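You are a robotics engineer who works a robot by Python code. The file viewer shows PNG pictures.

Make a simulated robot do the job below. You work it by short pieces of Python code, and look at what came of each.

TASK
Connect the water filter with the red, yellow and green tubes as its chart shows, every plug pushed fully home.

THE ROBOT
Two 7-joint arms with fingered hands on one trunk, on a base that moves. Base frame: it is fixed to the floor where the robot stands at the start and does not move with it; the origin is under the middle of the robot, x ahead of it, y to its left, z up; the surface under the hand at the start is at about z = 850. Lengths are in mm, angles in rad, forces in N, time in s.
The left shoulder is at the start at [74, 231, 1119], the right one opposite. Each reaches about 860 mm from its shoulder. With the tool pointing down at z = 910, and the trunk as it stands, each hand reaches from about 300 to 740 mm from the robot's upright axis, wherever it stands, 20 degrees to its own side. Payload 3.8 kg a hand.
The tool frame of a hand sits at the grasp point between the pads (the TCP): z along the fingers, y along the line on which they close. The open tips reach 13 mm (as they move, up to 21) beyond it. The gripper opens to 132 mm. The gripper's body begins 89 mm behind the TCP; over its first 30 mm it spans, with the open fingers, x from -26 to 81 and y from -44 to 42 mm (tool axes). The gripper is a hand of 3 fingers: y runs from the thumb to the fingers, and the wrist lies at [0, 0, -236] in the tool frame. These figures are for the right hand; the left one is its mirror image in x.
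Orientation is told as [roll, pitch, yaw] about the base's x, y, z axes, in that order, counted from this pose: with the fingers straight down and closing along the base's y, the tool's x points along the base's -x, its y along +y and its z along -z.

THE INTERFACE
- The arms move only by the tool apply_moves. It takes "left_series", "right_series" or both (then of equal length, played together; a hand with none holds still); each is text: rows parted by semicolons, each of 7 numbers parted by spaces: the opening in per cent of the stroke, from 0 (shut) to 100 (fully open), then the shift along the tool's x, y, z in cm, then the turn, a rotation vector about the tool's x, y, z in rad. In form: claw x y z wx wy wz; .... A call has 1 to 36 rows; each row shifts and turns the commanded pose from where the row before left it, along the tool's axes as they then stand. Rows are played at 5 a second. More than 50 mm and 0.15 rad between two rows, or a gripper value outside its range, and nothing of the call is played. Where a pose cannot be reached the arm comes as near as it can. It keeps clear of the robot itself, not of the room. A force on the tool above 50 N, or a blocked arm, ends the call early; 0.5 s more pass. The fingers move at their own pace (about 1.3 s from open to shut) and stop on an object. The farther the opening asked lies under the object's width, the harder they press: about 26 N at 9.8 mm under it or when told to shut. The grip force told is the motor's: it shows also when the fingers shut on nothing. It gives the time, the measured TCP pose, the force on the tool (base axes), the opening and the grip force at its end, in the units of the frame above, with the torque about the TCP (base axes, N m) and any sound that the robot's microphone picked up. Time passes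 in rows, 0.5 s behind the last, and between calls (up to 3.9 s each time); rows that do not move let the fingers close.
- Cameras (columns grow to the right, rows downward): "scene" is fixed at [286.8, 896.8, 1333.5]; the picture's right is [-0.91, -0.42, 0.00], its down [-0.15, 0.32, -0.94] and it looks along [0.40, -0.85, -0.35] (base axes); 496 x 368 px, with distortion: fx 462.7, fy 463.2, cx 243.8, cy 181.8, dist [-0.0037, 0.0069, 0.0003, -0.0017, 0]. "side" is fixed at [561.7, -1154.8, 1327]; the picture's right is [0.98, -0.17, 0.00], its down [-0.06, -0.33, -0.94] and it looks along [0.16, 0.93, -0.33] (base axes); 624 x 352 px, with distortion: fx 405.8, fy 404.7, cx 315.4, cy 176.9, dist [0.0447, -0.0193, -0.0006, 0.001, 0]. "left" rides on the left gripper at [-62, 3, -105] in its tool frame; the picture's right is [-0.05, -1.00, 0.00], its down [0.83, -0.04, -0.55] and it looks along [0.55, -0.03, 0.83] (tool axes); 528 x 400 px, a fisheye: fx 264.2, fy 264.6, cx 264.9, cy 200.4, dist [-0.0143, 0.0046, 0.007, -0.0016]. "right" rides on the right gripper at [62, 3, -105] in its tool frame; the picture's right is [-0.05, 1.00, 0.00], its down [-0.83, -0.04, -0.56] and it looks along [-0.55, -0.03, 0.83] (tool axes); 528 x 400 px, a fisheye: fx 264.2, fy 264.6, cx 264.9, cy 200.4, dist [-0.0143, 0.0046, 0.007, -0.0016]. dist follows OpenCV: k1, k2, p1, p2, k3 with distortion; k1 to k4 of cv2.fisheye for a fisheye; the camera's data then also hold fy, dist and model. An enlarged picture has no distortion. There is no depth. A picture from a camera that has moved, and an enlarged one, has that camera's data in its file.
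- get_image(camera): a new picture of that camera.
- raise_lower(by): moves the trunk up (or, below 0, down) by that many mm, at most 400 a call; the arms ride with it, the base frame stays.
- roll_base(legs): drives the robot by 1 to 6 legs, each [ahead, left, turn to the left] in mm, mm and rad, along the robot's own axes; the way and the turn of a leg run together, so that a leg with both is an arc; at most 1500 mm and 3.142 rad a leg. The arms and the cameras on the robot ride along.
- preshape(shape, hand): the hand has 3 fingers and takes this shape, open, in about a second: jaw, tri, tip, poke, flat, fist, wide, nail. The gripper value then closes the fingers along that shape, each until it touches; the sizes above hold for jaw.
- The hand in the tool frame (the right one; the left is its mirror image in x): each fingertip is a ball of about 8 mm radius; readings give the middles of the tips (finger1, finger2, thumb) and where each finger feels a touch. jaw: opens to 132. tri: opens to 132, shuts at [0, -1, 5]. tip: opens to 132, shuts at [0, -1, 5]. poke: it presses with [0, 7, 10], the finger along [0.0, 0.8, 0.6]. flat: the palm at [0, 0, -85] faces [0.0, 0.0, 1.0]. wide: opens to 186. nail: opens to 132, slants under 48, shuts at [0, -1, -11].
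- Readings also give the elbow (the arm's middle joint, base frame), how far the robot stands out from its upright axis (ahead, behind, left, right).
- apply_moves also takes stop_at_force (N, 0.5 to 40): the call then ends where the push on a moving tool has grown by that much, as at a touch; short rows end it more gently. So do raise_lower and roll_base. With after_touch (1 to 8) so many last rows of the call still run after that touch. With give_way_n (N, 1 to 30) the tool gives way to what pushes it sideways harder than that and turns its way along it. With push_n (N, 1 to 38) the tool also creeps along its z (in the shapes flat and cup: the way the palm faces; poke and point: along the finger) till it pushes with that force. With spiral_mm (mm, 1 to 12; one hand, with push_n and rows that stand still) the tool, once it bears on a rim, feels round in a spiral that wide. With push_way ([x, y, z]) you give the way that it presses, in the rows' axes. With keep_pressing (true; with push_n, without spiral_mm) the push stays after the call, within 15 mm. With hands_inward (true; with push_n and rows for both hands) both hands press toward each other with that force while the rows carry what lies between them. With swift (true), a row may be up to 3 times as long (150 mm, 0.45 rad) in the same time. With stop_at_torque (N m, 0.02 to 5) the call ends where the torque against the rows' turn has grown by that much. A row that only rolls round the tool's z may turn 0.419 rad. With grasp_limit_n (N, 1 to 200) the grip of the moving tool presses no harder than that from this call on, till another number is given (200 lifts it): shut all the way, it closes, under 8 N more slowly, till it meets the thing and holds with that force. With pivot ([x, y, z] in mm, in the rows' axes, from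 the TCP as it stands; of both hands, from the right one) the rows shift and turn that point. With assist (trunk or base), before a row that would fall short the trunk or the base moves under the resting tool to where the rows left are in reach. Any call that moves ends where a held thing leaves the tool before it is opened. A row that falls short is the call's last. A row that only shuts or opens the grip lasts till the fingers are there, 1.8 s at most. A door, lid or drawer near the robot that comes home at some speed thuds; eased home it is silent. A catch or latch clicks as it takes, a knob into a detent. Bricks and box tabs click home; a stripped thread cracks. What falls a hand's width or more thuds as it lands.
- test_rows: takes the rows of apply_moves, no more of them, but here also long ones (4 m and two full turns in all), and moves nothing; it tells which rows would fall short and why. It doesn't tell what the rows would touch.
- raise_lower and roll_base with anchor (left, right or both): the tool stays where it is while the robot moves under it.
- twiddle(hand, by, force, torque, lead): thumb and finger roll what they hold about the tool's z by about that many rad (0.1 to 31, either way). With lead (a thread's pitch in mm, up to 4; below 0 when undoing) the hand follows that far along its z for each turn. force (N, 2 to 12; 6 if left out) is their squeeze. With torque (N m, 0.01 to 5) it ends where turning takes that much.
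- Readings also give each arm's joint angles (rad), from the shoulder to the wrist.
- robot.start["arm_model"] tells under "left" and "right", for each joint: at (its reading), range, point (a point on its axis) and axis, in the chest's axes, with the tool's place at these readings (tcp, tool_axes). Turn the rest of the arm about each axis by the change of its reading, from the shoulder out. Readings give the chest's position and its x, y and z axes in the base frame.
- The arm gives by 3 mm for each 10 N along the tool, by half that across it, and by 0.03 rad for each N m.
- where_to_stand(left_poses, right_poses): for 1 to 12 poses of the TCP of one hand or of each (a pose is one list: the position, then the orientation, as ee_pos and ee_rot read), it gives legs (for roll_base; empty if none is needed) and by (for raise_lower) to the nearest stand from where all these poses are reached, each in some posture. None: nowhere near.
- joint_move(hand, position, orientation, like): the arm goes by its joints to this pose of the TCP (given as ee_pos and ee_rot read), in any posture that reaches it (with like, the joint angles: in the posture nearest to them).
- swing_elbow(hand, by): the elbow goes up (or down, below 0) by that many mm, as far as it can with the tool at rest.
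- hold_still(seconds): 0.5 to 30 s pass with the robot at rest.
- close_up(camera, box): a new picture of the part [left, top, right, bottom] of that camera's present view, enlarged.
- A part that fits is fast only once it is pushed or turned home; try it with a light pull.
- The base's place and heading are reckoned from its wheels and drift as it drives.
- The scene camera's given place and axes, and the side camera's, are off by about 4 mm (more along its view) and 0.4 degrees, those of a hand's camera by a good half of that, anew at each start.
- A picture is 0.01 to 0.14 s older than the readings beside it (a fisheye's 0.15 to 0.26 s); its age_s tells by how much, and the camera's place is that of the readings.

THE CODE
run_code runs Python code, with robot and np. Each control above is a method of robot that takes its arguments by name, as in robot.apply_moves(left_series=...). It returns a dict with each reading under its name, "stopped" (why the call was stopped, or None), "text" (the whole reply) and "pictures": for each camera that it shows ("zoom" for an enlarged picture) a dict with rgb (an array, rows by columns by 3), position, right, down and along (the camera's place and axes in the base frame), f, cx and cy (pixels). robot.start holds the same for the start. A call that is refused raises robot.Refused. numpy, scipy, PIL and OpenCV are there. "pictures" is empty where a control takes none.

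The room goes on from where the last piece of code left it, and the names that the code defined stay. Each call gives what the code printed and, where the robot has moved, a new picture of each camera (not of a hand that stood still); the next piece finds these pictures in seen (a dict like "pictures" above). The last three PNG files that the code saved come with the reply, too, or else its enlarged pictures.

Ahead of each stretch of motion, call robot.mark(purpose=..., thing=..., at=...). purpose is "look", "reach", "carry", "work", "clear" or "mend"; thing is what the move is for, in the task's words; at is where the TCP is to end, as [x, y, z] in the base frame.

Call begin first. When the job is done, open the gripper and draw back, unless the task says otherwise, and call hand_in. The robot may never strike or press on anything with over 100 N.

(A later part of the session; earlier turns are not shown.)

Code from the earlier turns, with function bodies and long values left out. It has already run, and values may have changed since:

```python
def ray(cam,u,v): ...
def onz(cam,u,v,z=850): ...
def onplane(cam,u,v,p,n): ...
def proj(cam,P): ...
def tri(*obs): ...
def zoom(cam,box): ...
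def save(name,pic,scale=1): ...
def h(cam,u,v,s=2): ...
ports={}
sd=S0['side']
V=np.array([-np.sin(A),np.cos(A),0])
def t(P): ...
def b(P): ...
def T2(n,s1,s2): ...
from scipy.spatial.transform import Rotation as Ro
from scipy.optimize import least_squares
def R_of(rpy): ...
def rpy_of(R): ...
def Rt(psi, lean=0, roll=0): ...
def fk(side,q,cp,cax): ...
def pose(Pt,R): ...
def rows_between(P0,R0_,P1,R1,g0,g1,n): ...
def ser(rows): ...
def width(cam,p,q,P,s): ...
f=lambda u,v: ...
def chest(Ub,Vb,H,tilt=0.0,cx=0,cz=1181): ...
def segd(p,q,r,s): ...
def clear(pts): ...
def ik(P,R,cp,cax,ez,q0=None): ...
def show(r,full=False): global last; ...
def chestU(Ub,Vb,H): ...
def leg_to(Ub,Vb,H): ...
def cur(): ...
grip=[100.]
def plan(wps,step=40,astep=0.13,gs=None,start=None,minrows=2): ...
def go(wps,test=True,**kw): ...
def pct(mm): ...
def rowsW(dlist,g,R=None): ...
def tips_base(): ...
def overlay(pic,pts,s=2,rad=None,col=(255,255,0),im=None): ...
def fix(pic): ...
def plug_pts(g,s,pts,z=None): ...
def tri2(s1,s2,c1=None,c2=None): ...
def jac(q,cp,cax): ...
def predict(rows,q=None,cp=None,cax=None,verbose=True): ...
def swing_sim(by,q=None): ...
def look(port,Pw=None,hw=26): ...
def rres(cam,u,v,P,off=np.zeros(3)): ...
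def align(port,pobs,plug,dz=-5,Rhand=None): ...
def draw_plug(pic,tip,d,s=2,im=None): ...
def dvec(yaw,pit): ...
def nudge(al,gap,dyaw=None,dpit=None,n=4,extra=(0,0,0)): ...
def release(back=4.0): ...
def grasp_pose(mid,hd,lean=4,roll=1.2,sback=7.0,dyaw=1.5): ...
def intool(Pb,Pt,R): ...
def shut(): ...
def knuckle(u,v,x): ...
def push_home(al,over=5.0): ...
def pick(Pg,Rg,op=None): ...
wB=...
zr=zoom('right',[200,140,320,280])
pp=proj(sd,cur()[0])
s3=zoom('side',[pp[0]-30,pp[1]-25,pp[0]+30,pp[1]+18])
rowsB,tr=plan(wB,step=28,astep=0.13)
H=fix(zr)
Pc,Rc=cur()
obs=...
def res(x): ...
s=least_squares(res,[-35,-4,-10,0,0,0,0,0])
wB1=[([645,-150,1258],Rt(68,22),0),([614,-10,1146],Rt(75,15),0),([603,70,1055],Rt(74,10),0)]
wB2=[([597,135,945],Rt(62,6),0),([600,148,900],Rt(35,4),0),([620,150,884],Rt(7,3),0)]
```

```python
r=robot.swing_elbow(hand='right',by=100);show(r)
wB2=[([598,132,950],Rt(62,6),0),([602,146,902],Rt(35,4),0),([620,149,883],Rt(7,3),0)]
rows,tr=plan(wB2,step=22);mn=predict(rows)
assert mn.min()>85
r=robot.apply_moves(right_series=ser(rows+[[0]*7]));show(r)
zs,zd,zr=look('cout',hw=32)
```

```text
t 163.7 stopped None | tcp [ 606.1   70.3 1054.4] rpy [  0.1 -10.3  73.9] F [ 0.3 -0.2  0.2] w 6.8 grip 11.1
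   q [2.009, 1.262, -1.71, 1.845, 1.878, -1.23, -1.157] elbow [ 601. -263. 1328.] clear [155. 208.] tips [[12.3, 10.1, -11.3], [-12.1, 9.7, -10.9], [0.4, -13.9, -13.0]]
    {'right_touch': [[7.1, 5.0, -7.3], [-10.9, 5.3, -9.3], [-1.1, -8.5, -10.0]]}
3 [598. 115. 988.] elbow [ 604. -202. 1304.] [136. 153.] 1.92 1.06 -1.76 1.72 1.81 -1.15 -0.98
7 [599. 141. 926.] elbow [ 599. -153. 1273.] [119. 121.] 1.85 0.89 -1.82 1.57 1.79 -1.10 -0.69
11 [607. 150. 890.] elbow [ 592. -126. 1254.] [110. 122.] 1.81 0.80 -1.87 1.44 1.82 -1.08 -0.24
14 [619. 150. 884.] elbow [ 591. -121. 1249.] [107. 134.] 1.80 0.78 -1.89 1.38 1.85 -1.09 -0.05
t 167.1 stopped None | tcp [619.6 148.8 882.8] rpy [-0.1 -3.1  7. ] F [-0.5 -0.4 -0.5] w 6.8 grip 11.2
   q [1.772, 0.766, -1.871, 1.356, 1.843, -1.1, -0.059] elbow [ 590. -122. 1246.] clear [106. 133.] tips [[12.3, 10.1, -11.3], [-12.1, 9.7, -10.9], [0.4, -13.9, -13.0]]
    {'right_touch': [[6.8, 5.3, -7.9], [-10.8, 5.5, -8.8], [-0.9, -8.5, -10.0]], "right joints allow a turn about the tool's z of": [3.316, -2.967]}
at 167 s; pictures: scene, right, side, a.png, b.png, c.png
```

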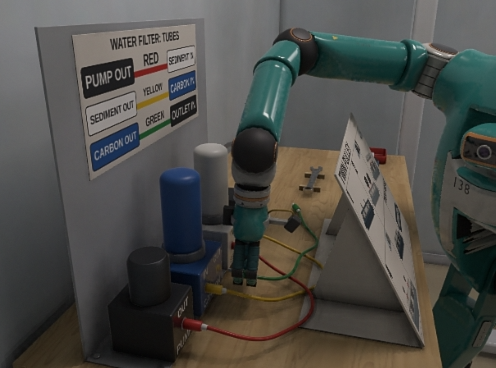

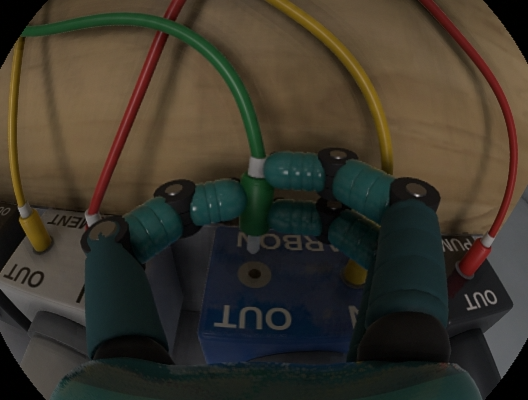

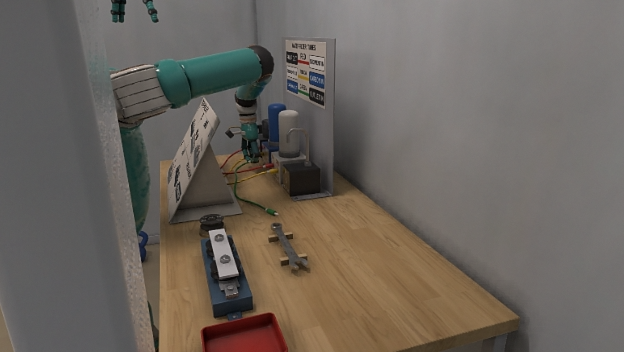

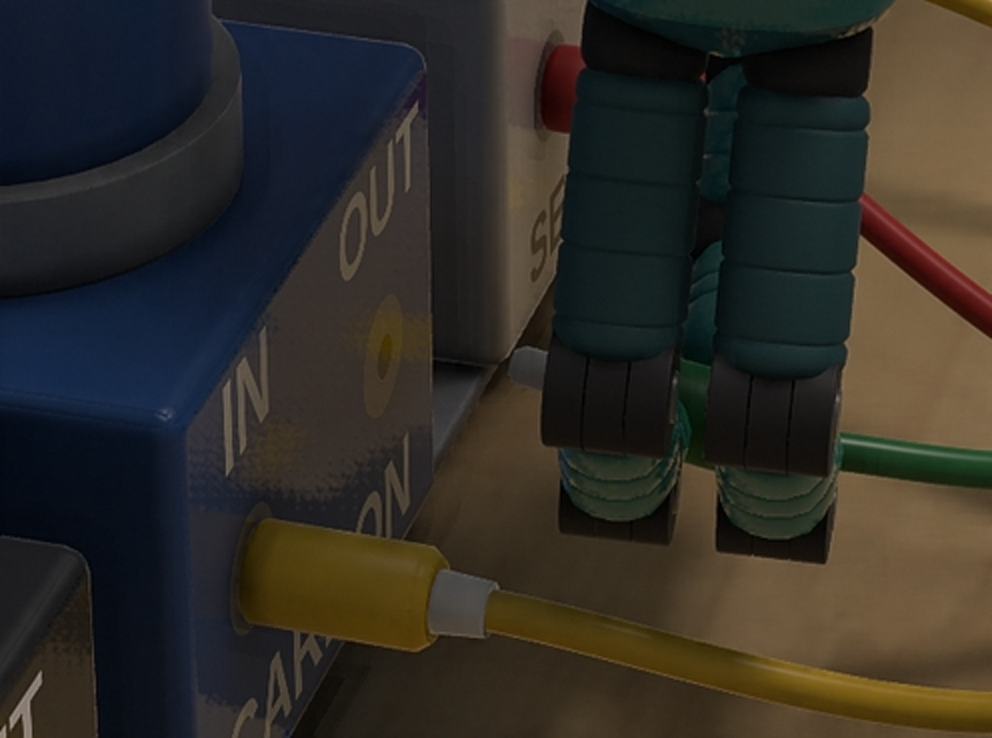

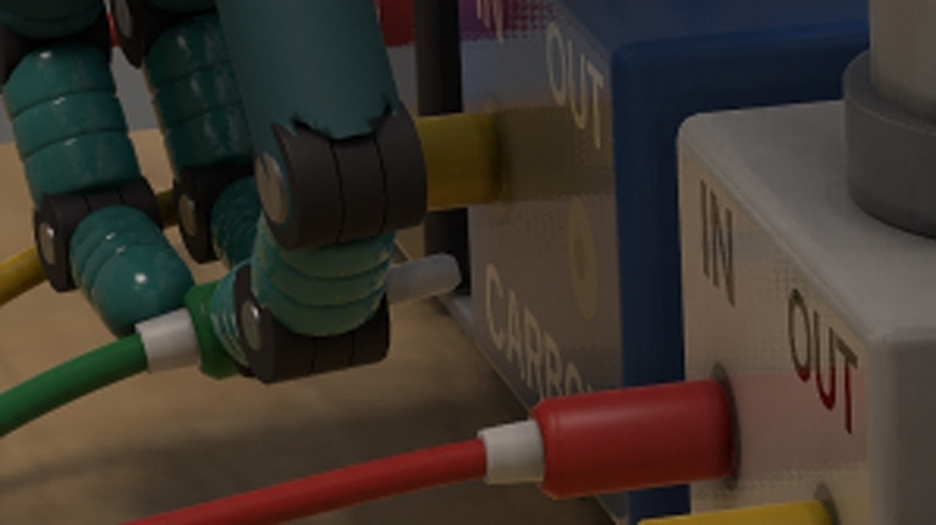

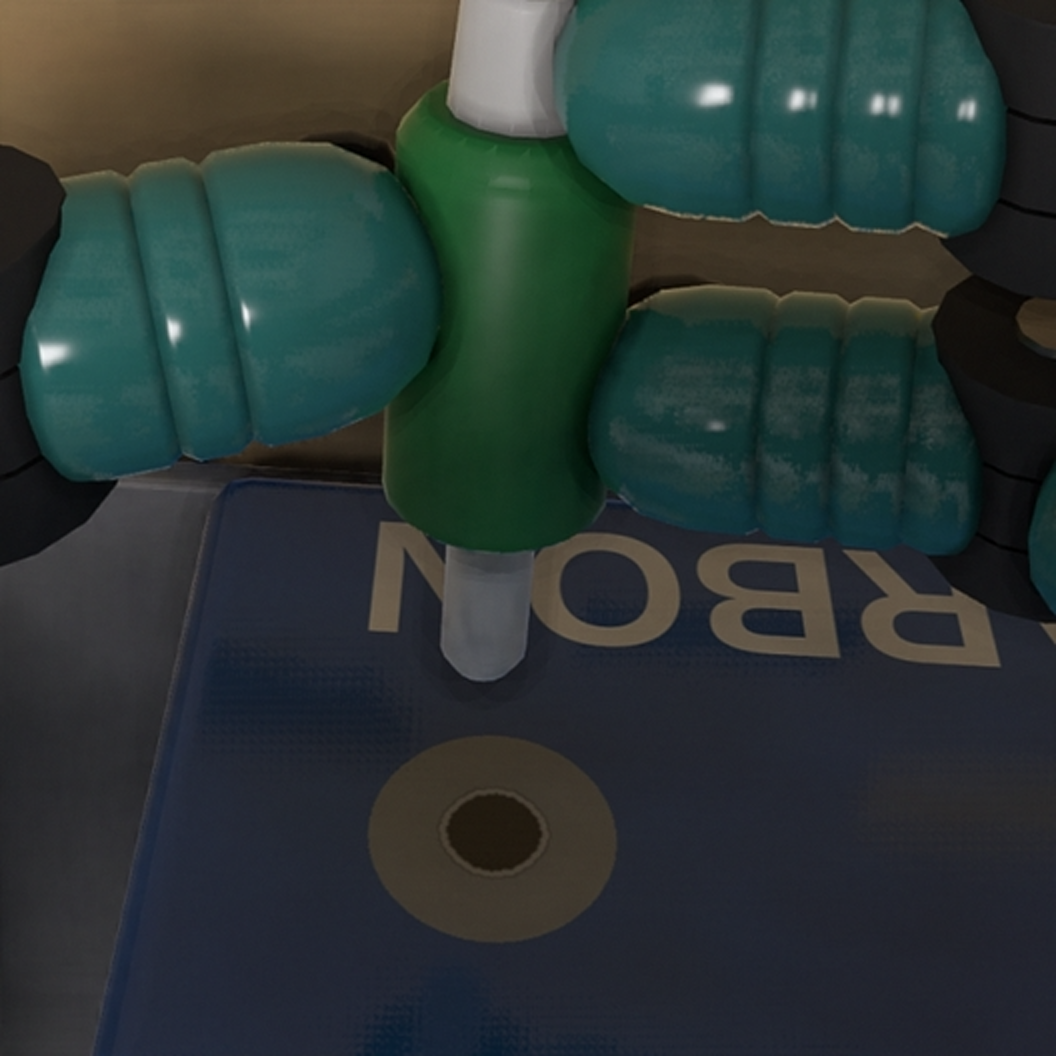

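```python
H=fix(zr)
al=align('cout',[h(H,495,832),h(zs,384,355),h(zd,581,257,1.5)],
  [(0,*h(H,483,648)),(14,*h(H,494,490)),(41,*h(H,517,120)),(0,*h(zs,513,362)),(0,*h(zd,456,270,1.5)),(41,*h(zd,198,333,1.5)),(50,*h(zd,143,347,1.5))])
save('c.png',draw_plug(H,b(al['tip']),dvec(al['yaw'],al['pitch'])))
save('b.png',draw_plug(zd,ports['cout']+b(al['d']),dvec(al['yaw'],al['pitch']),1.5))
```

```text
tip-port [-20.3  -2.    0.4] yaw -0.0 pitch 8.4 offset [ 4.9 -5.7 -5.8] res [-0.1  0.2  0.2 -0.   0.3 -0.2  0.  -0.3  0.1  0.1 -0.   0.1  0.2  0.3
  0.2 -0.1  0.1 -0.  -0.2 -0.   0.  -0.1 -0.1 -0. ]
tip in tool [-34.4  -4.9  -9.6] port (robot) [674.1 150.1 893.9]
at 167 s; pictures: c.png, b.png
```

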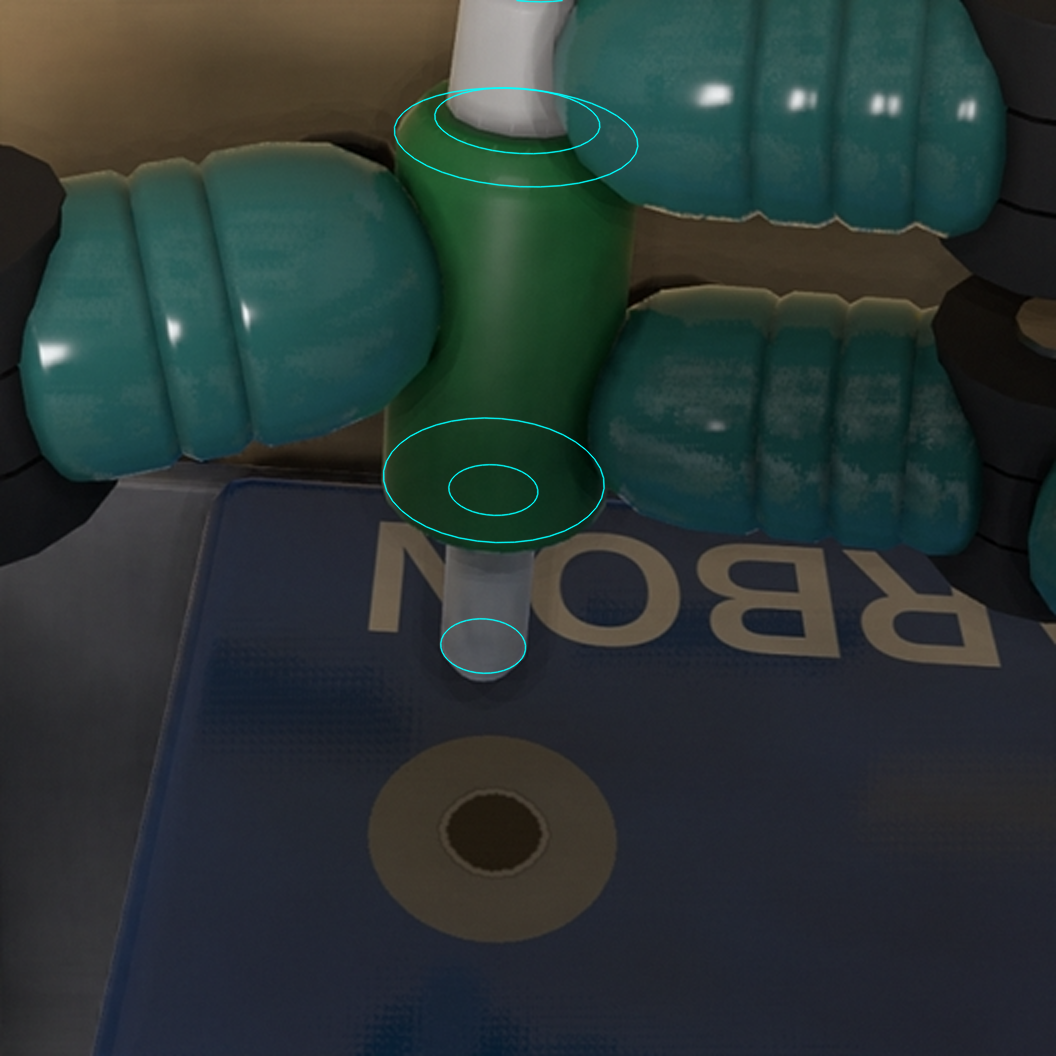

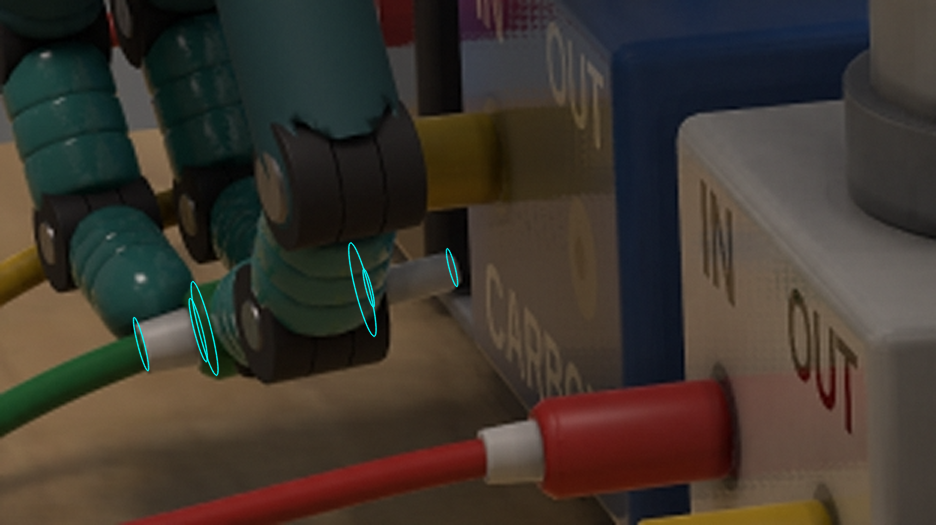

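```python
robot.mark(purpose='work',thing='green tube plug into carbon OUT',at=[float(x) for x in b([653,151,887])])
r=nudge(al,3,dpit=0,n=4,extra=(0,0,-0.4))
zs,zd,zr=look('cout',hw=32)
zb=zoom('scene',[175,165,275,255]);save('a.png',zb,2)
```

```text
t 168.2 stopped None | tcp [635.8 150.2 881. ] rpy [-0.2 -2.9  7.1] F [-0.5 -1.  -0.4] w 6.8 grip 10.8
   q [1.751, 0.761, -1.857, 1.292, 1.854, -1.114, -0.12] elbow [ 590. -120. 1236.] clear [102. 145.] tips [[12.3, 10.1, -11.3], [-12.1, 9.7, -10.9], [0.4, -13.9, -13.0]]
    {'right_touch': [[6.8, 5.7, -7.1], [-10.8, 4.5, -9.5], [-0.5, -7.8, -10.1]], "right joints allow a turn about the tool's z of": [3.316, -2.793]}
aimed [636.9 150.8 882. ]
at 170 s; pictures: scene, right, side, b.png, c.png, a.png
```

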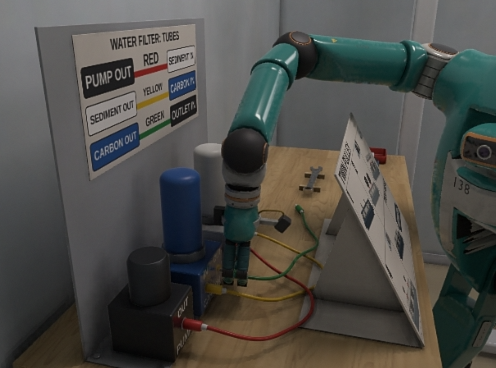

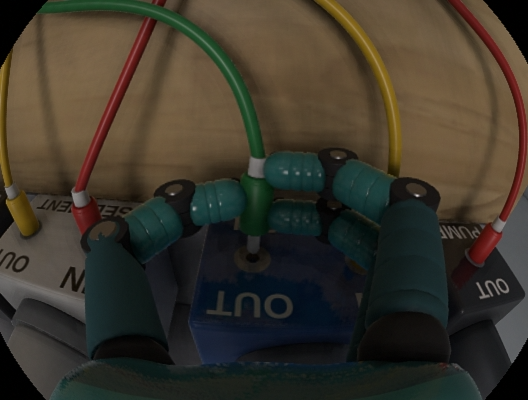

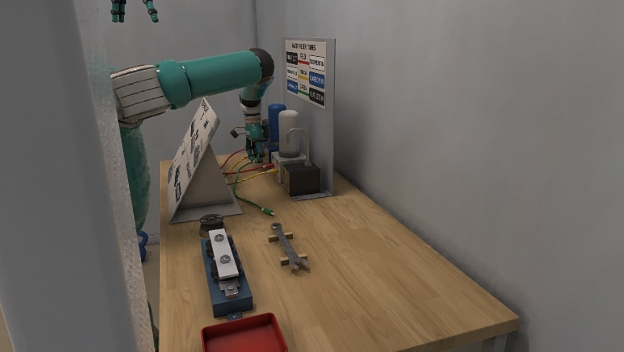

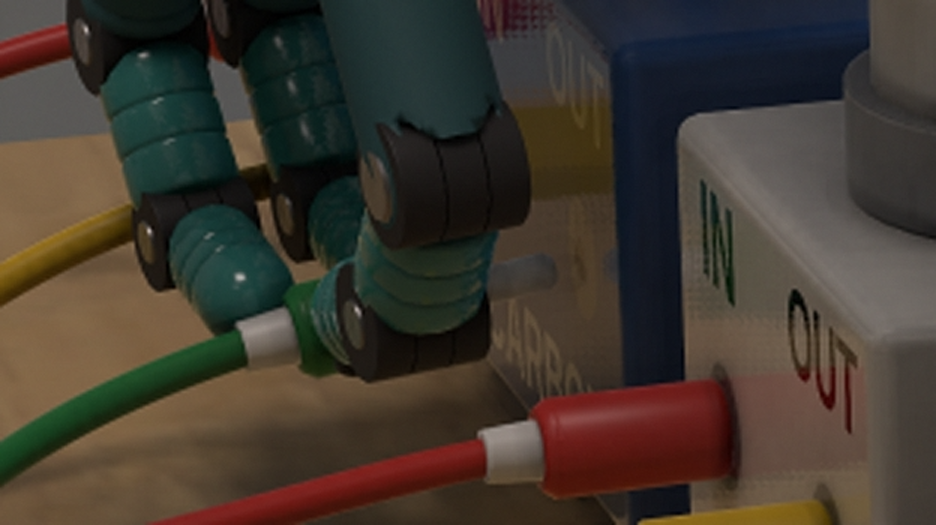

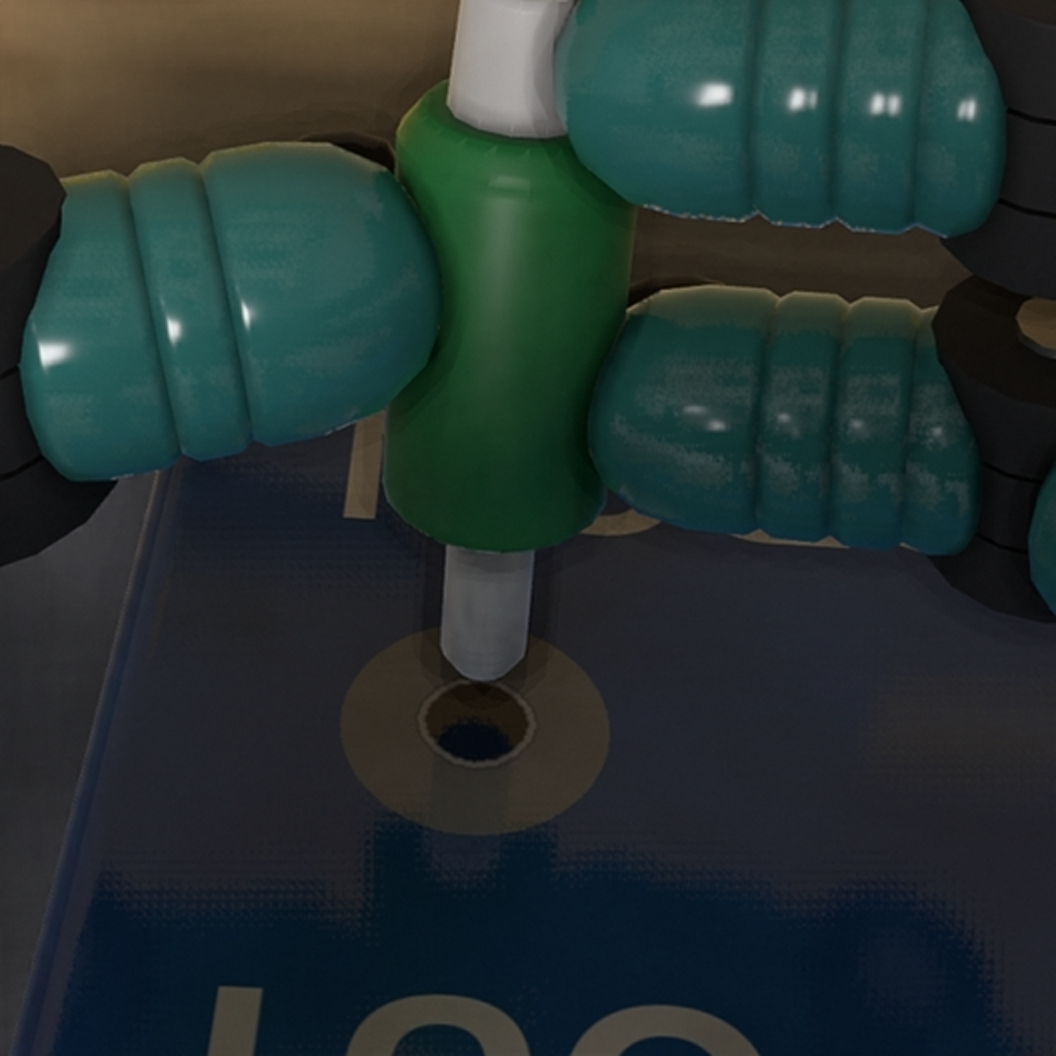

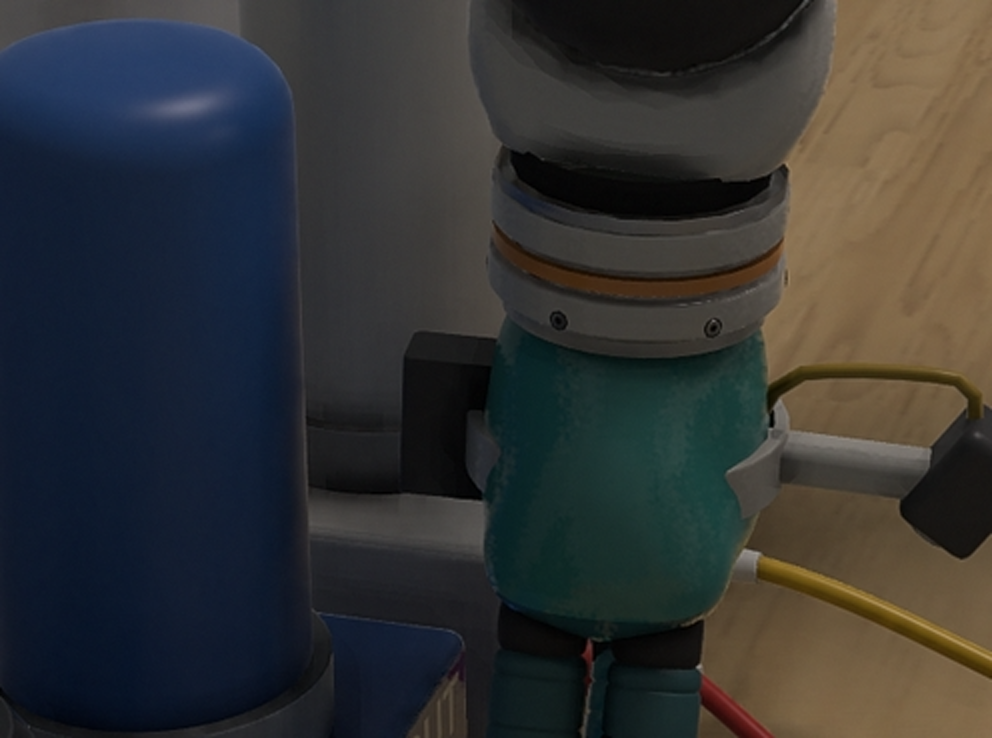

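```python
for u,v in [(402,490),(404,360)]: print('box',t(onplane(*h(zb,u,v,2),b([0,170,0]),V)))
H=fix(zr)
al=align('cout',[h(H,478,724),h(zs,384,355),h(zd,581,257,1.5)],
  [(0,*h(H,483,648)),(14,*h(H,494,490)),(41,*h(H,517,120)),(0,*h(zd,553,269,1.5)),(41,*h(zd,298,332,1.5)),(50,*h(zd,243,346,1.5))])
d=al['d']
rows=rowsW([[1,-d[1]*.6,-d[2]*.6],[1,-d[1]*.4,-d[2]*.4]]+[[(-d[0]-2+4)/5,0,0]]*5,0)
r=robot.apply_moves(right_series=ser(rows),stop_at_force=5);show(r)
zs,zd,zr=look('cout',hw=32)
```

```text
box [669.8 170.  992.9]
box [ 668.6  170.  1022.1]
tip-port [-4.6  0.2 -2.1] yaw 0.3 pitch 8.1 offset [ 4.3 -7.2 -4.5] res [ 0.   0.3  0.1  0.   0.2 -0.3 -0.1 -0.4  0.   0.   0.1  0.   0.1  0.2
 -0.   0.  -0.3 -0.   0.  -0.  -0.1  0. ]
tip in tool [-33.4  -5.3 -10.5] port (robot) [673.6 148.9 895.3]
t 171.9 stopped None | tcp [642.3 151.2 884.8] rpy [-0.2 -2.9  7.1] F [-3.2 -0.5  0.1] w 5.7 grip 15.4
   q [1.745, 0.761, -1.848, 1.26, 1.862, -1.129, -0.15] elbow [ 590. -121. 1238.] clear [101. 150.] tips [[11.9, 9.7, -10.4], [-12.1, 9.7, -10.9], [0.2, -14.3, -12.2]]
    {'right_touch': [[6.1, 4.6, -4.6], [-9.6, 4.3, -8.0], [-2.9, -7.3, -6.9]], "right joints allow a turn about the tool's z of": [3.491, -2.793]}
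at 172 s; pictures: scene, right, side, a.png, b.png, c.png
```

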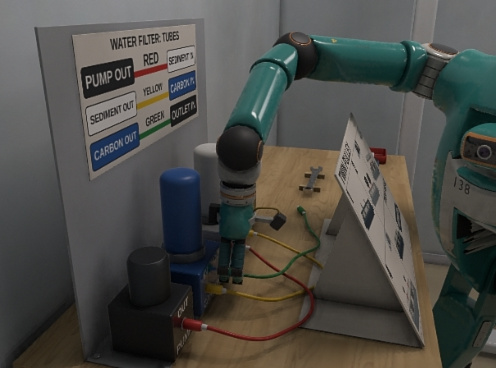

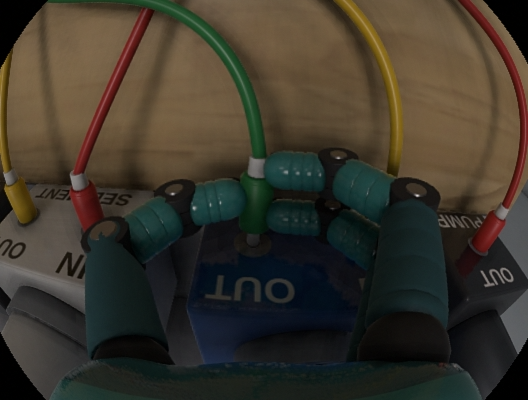

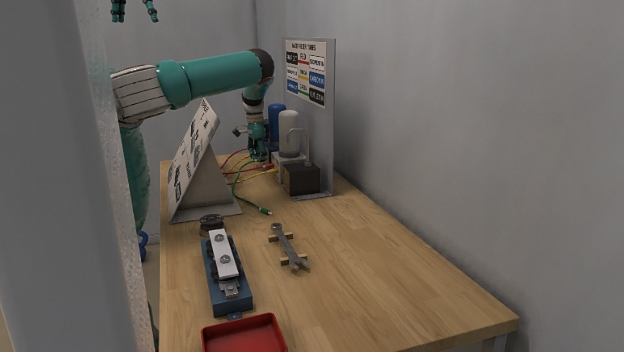

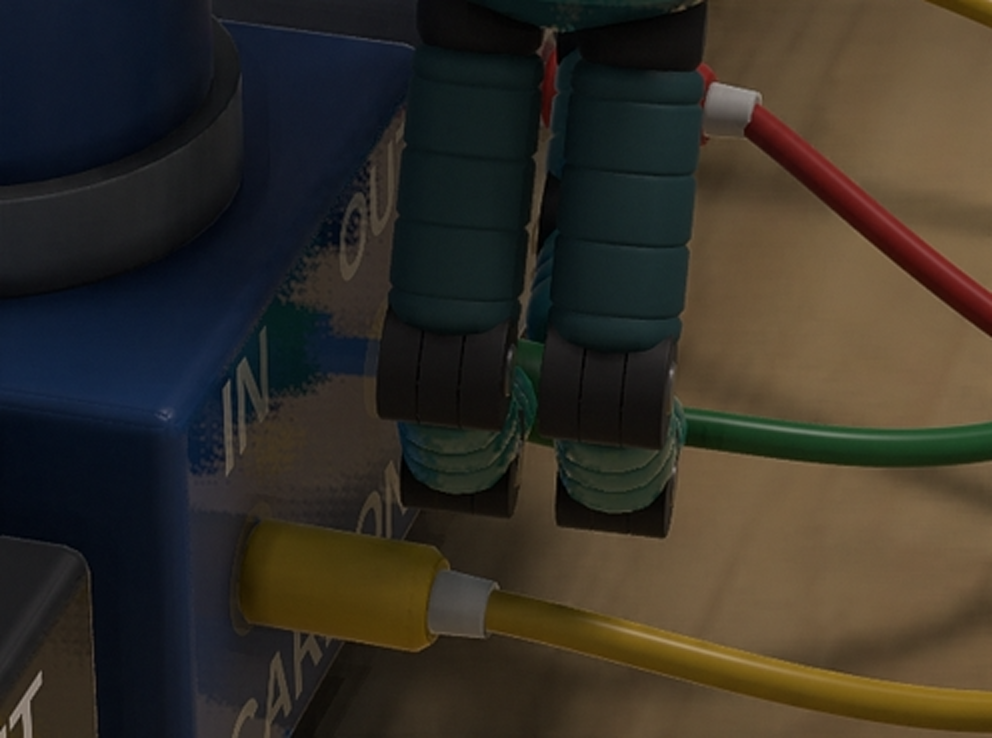

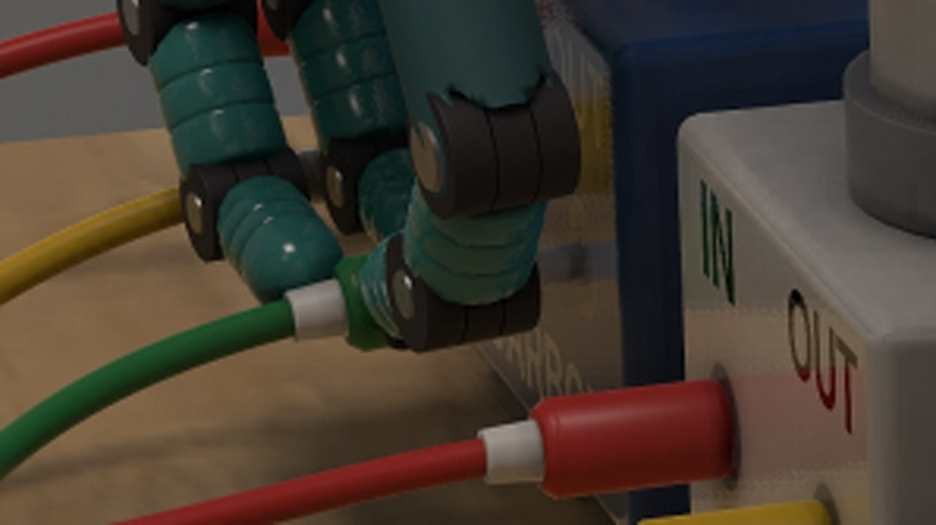

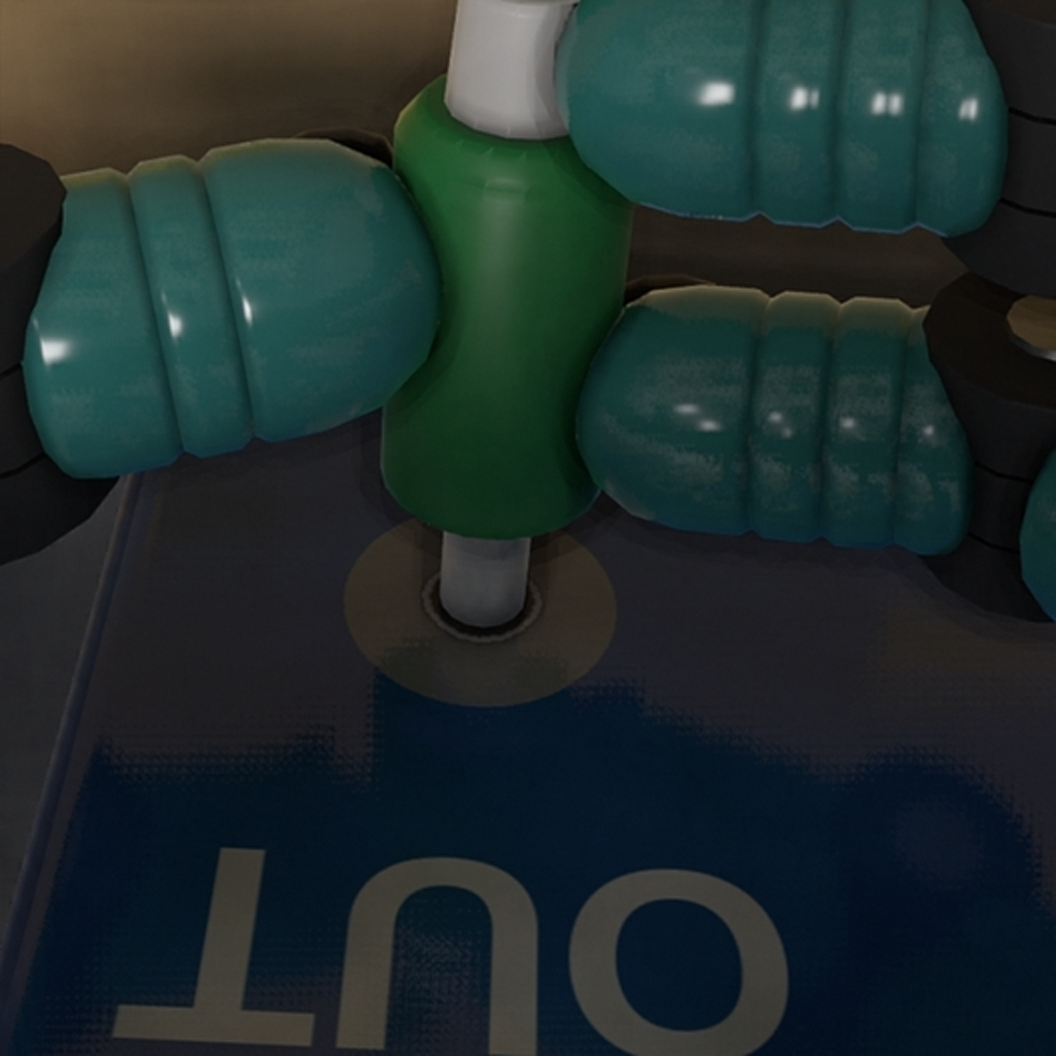

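```python
Pc,Rc=cur()
Q=Ro.from_rotvec(-V*np.radians(2.5)).as_matrix();c=Pc+Rc@np.array([0,-2,-8])
P2=c+Q@(Pc-c)+b([2.0,0,4.0])
rows,_=plan([(t(P2),Q@Rc,0)],minrows=5)
r=robot.apply_moves(right_series=ser(rows+[[0]*7]),stop_at_force=8);show(r)
zs,zd,zr=look('cout',hw=32)
```

```text
t 175.9 stopped None | tcp [646.9 150.5 886. ] rpy [-0.3 -5.3  7.2] F [-2.4 -0.6 -3.3] w 5.0 grip 16.2
   q [1.784, 0.766, -1.895, 1.302, 1.84, -1.096, -0.105] elbow [ 590. -119. 1247.] clear [107. 147.] tips [[11.9, 9.7, -10.4], [-12.1, 9.7, -10.9], [0.2, -14.3, -12.2]]
    {'right_touch': [[6.9, 5.3, -5.6], [-8.5, 4.2, -7.0], [-2.1, -8.6, -6.8]], "right joints allow a turn about the tool's z of": [3.316, -2.793]}
at 176 s; pictures: scene, right, side, a.png, b.png, c.png
```

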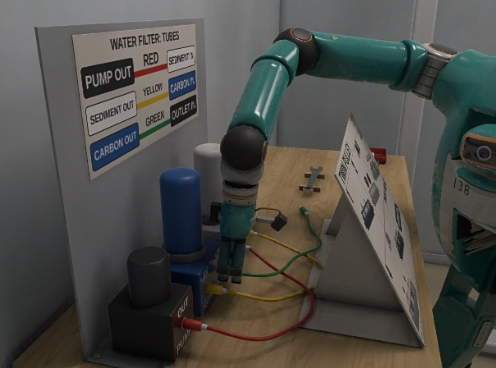

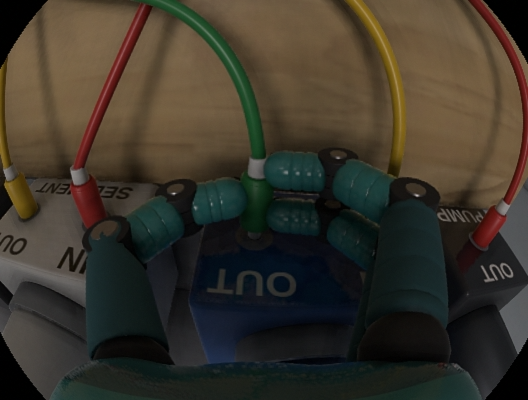

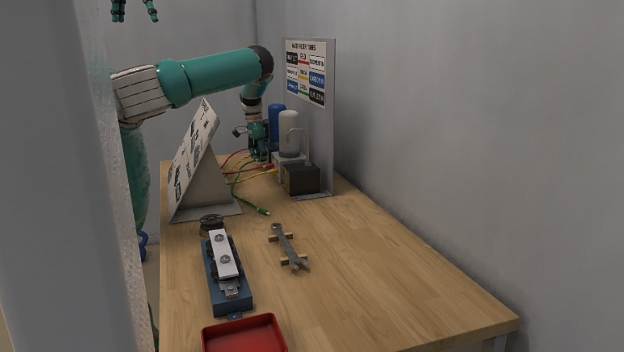

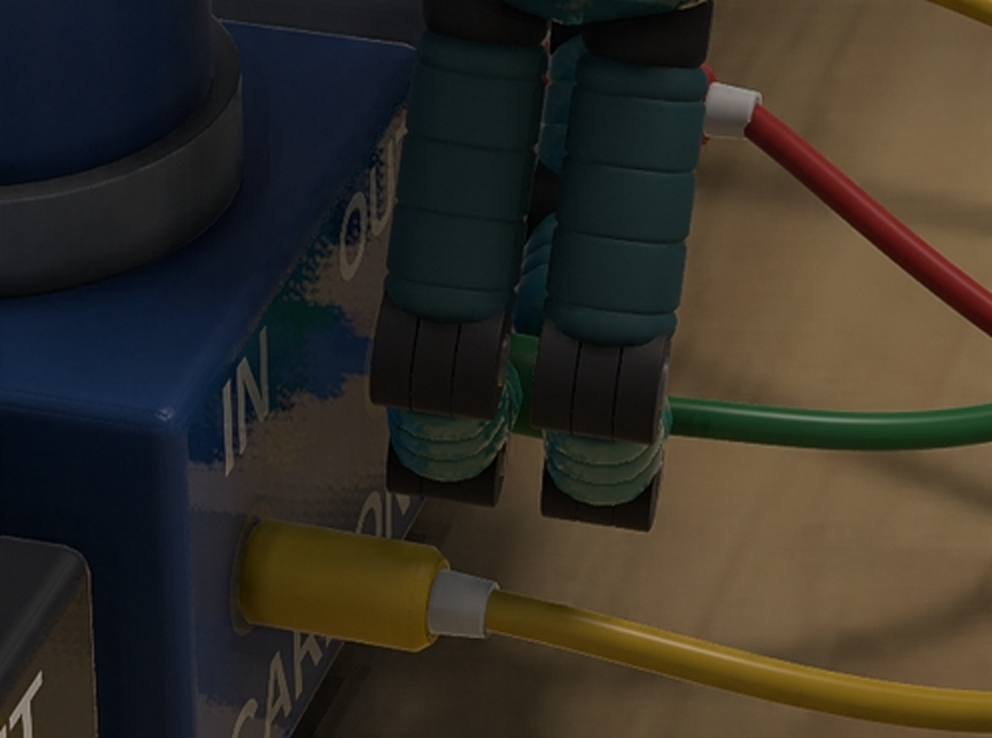

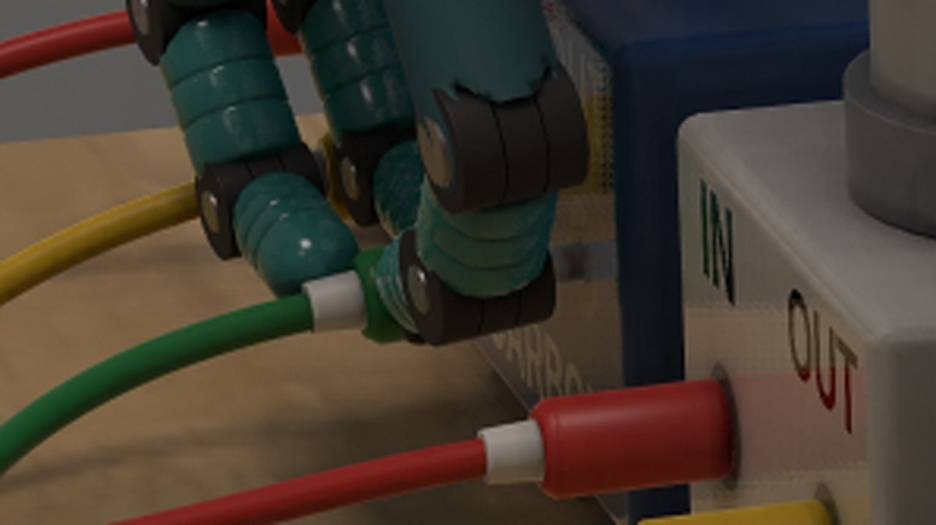

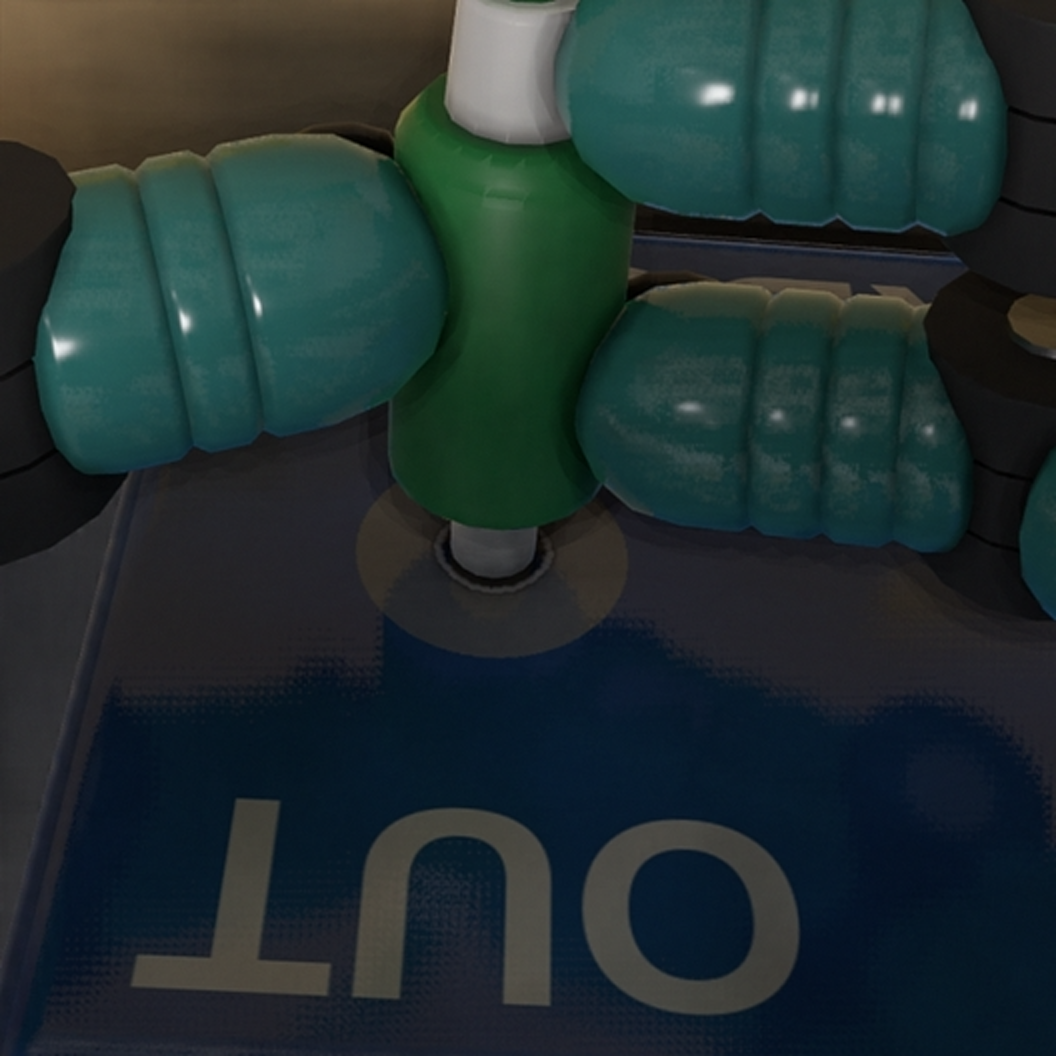

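```python
rows=rowsW([[1,0,0.8],[1,0,0.7],[1.2,0,0.5]]+[[1.25,0,0]]*7,0)
r=robot.apply_moves(right_series=ser(rows),stop_at_force=20);show(r)
zs,zd,zr=look('cout',hw=32)
```

```text
t 178.8 stopped None | tcp [654.8 150.9 888.3] rpy [-0.5 -5.1  7.4] F [-8.9 -1.6 -4.4] w 4.4 grip 15.9
   q [1.777, 0.766, -1.883, 1.269, 1.848, -1.112, -0.141] elbow [ 589. -121. 1245.] clear [106. 153.] tips [[11.7, 10.3, -11.1], [-12.1, 10.7, -10.2], [-0.4, -13.3, -10.8]]
    {'right_touch': [[7.0, 4.1, -4.2], [-7.8, 4.5, -4.9], [-3.1, -8.2, -6.0]], "right joints allow a turn about the tool's z of": [3.316, -2.793], 'heard': 'snap'}
at 179 s; pictures: scene, right, side, a.png, b.png, c.png
```

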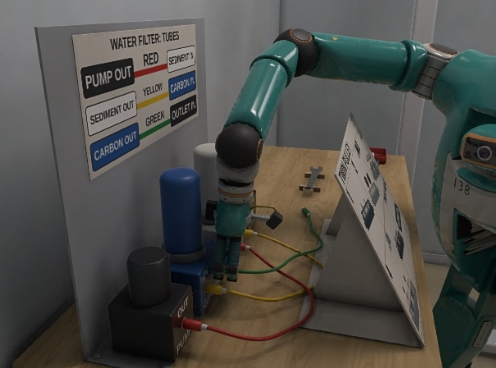

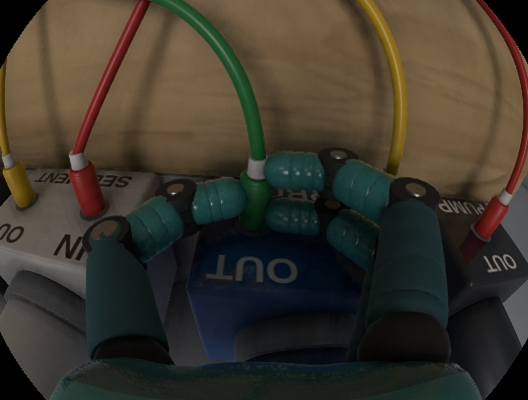

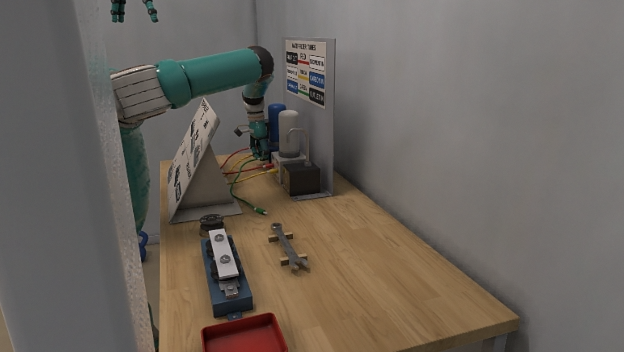

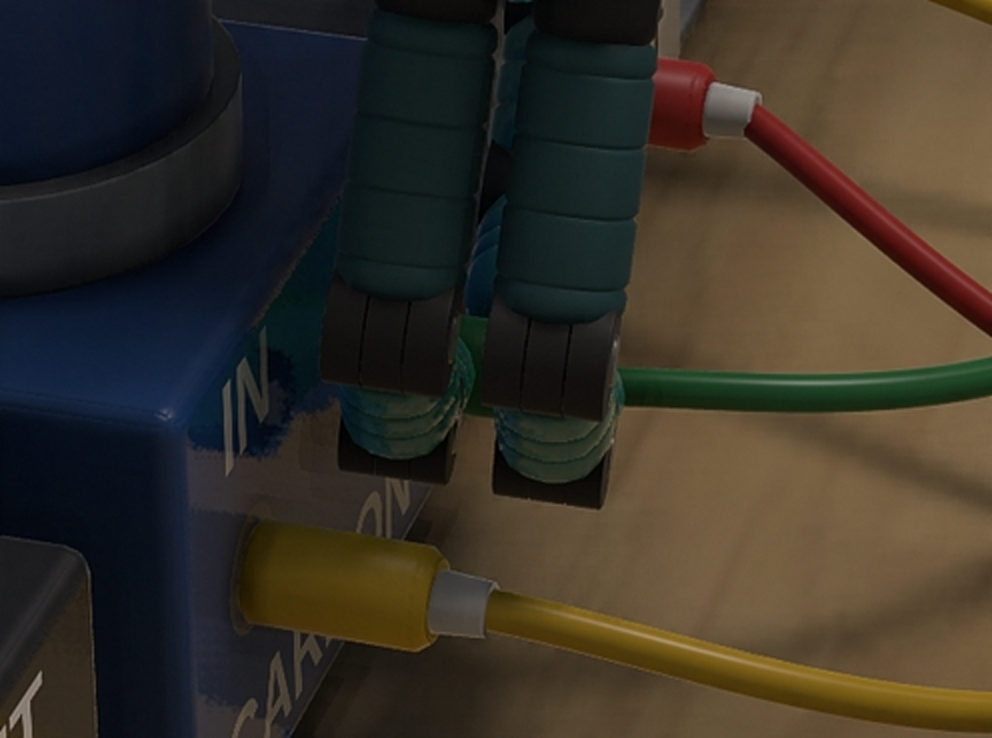

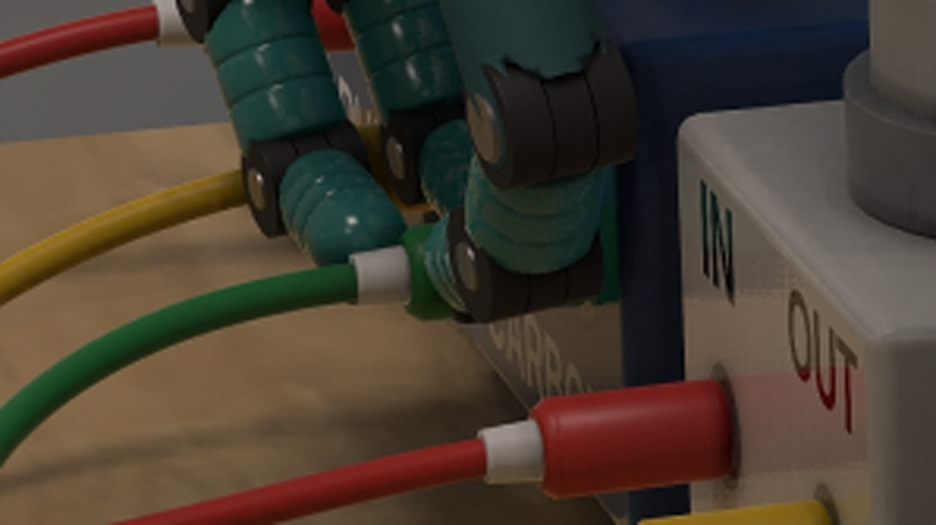

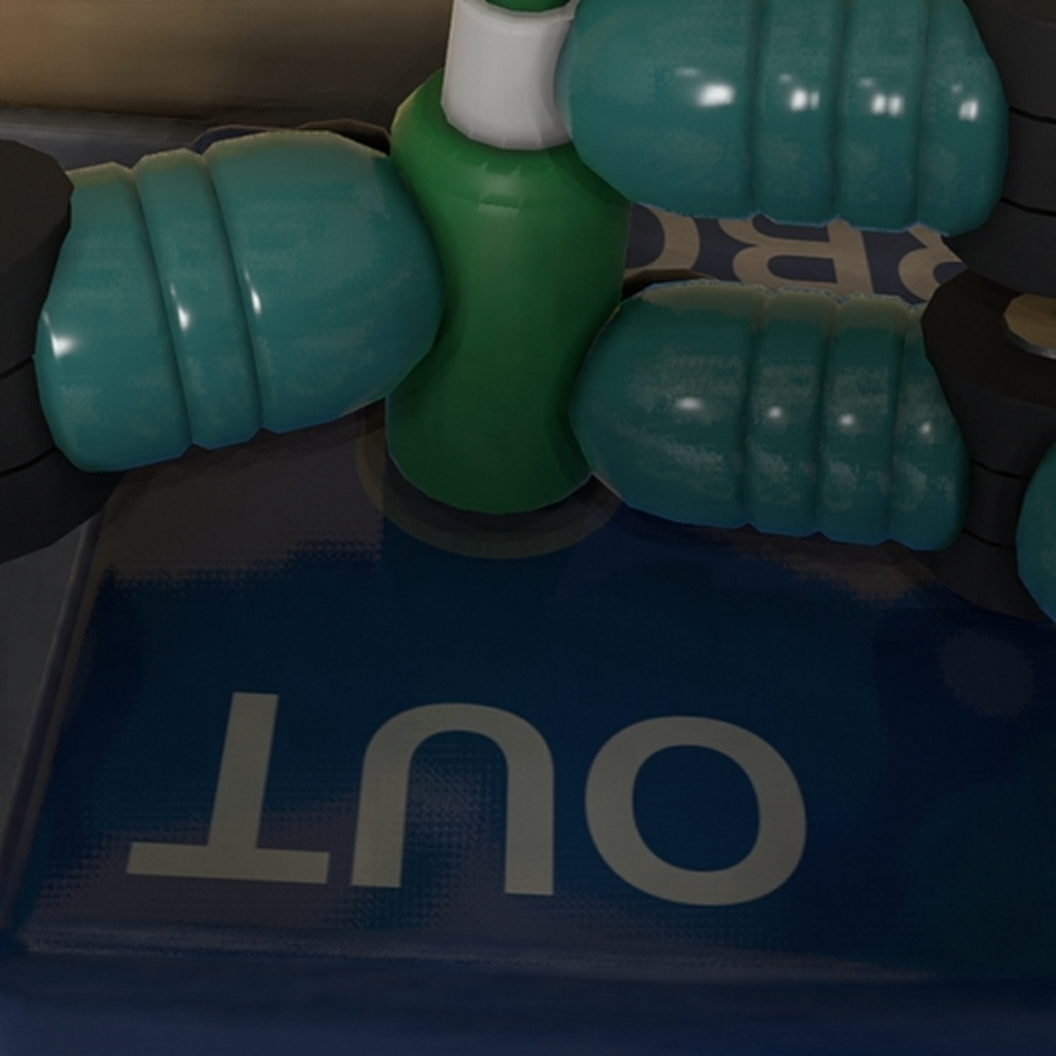

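```python
robot.mark(purpose='clear',thing='green tube plug in carbon OUT',at=[float(x) for x in b([642,150,925])])
rows=rowsW([[-4.5,0,-1]],0)+[[pct(24.5),0,0,0,0,0,0]]
r=robot.apply_moves(right_series=ser(rows));grip[0]=pct(24.5);show(r)
a1=zoom('scene',[278,193,338,240]);save('a.png',a1,2)
a2=zoom('side',[230,190,284,222]);save('b.png',a2,1.5)
zr=zoom('right',[220,170,300,260]);save('c.png',zr,1.5)
```

```text
t 180.1 stopped None | tcp [652.8 151.  890.2] rpy [-0.4 -5.6  7.1] F [ 0.3  0.6 -0.2] w 24.7 grip 0.1
   q [1.78, 0.77, -1.883, 1.278, 1.841, -1.11, -0.129] elbow [ 591. -122. 1246.] clear [107. 153.] tips [[12.2, 20.5, -11.1], [-12.8, 19.8, -10.6], [-0.4, -22.0, -12.8]]
    {"right joints allow a turn about the tool's z of": [3.316, -2.793]}
at 181 s; pictures: scene, right, side, a.png, b.png, c.png
```

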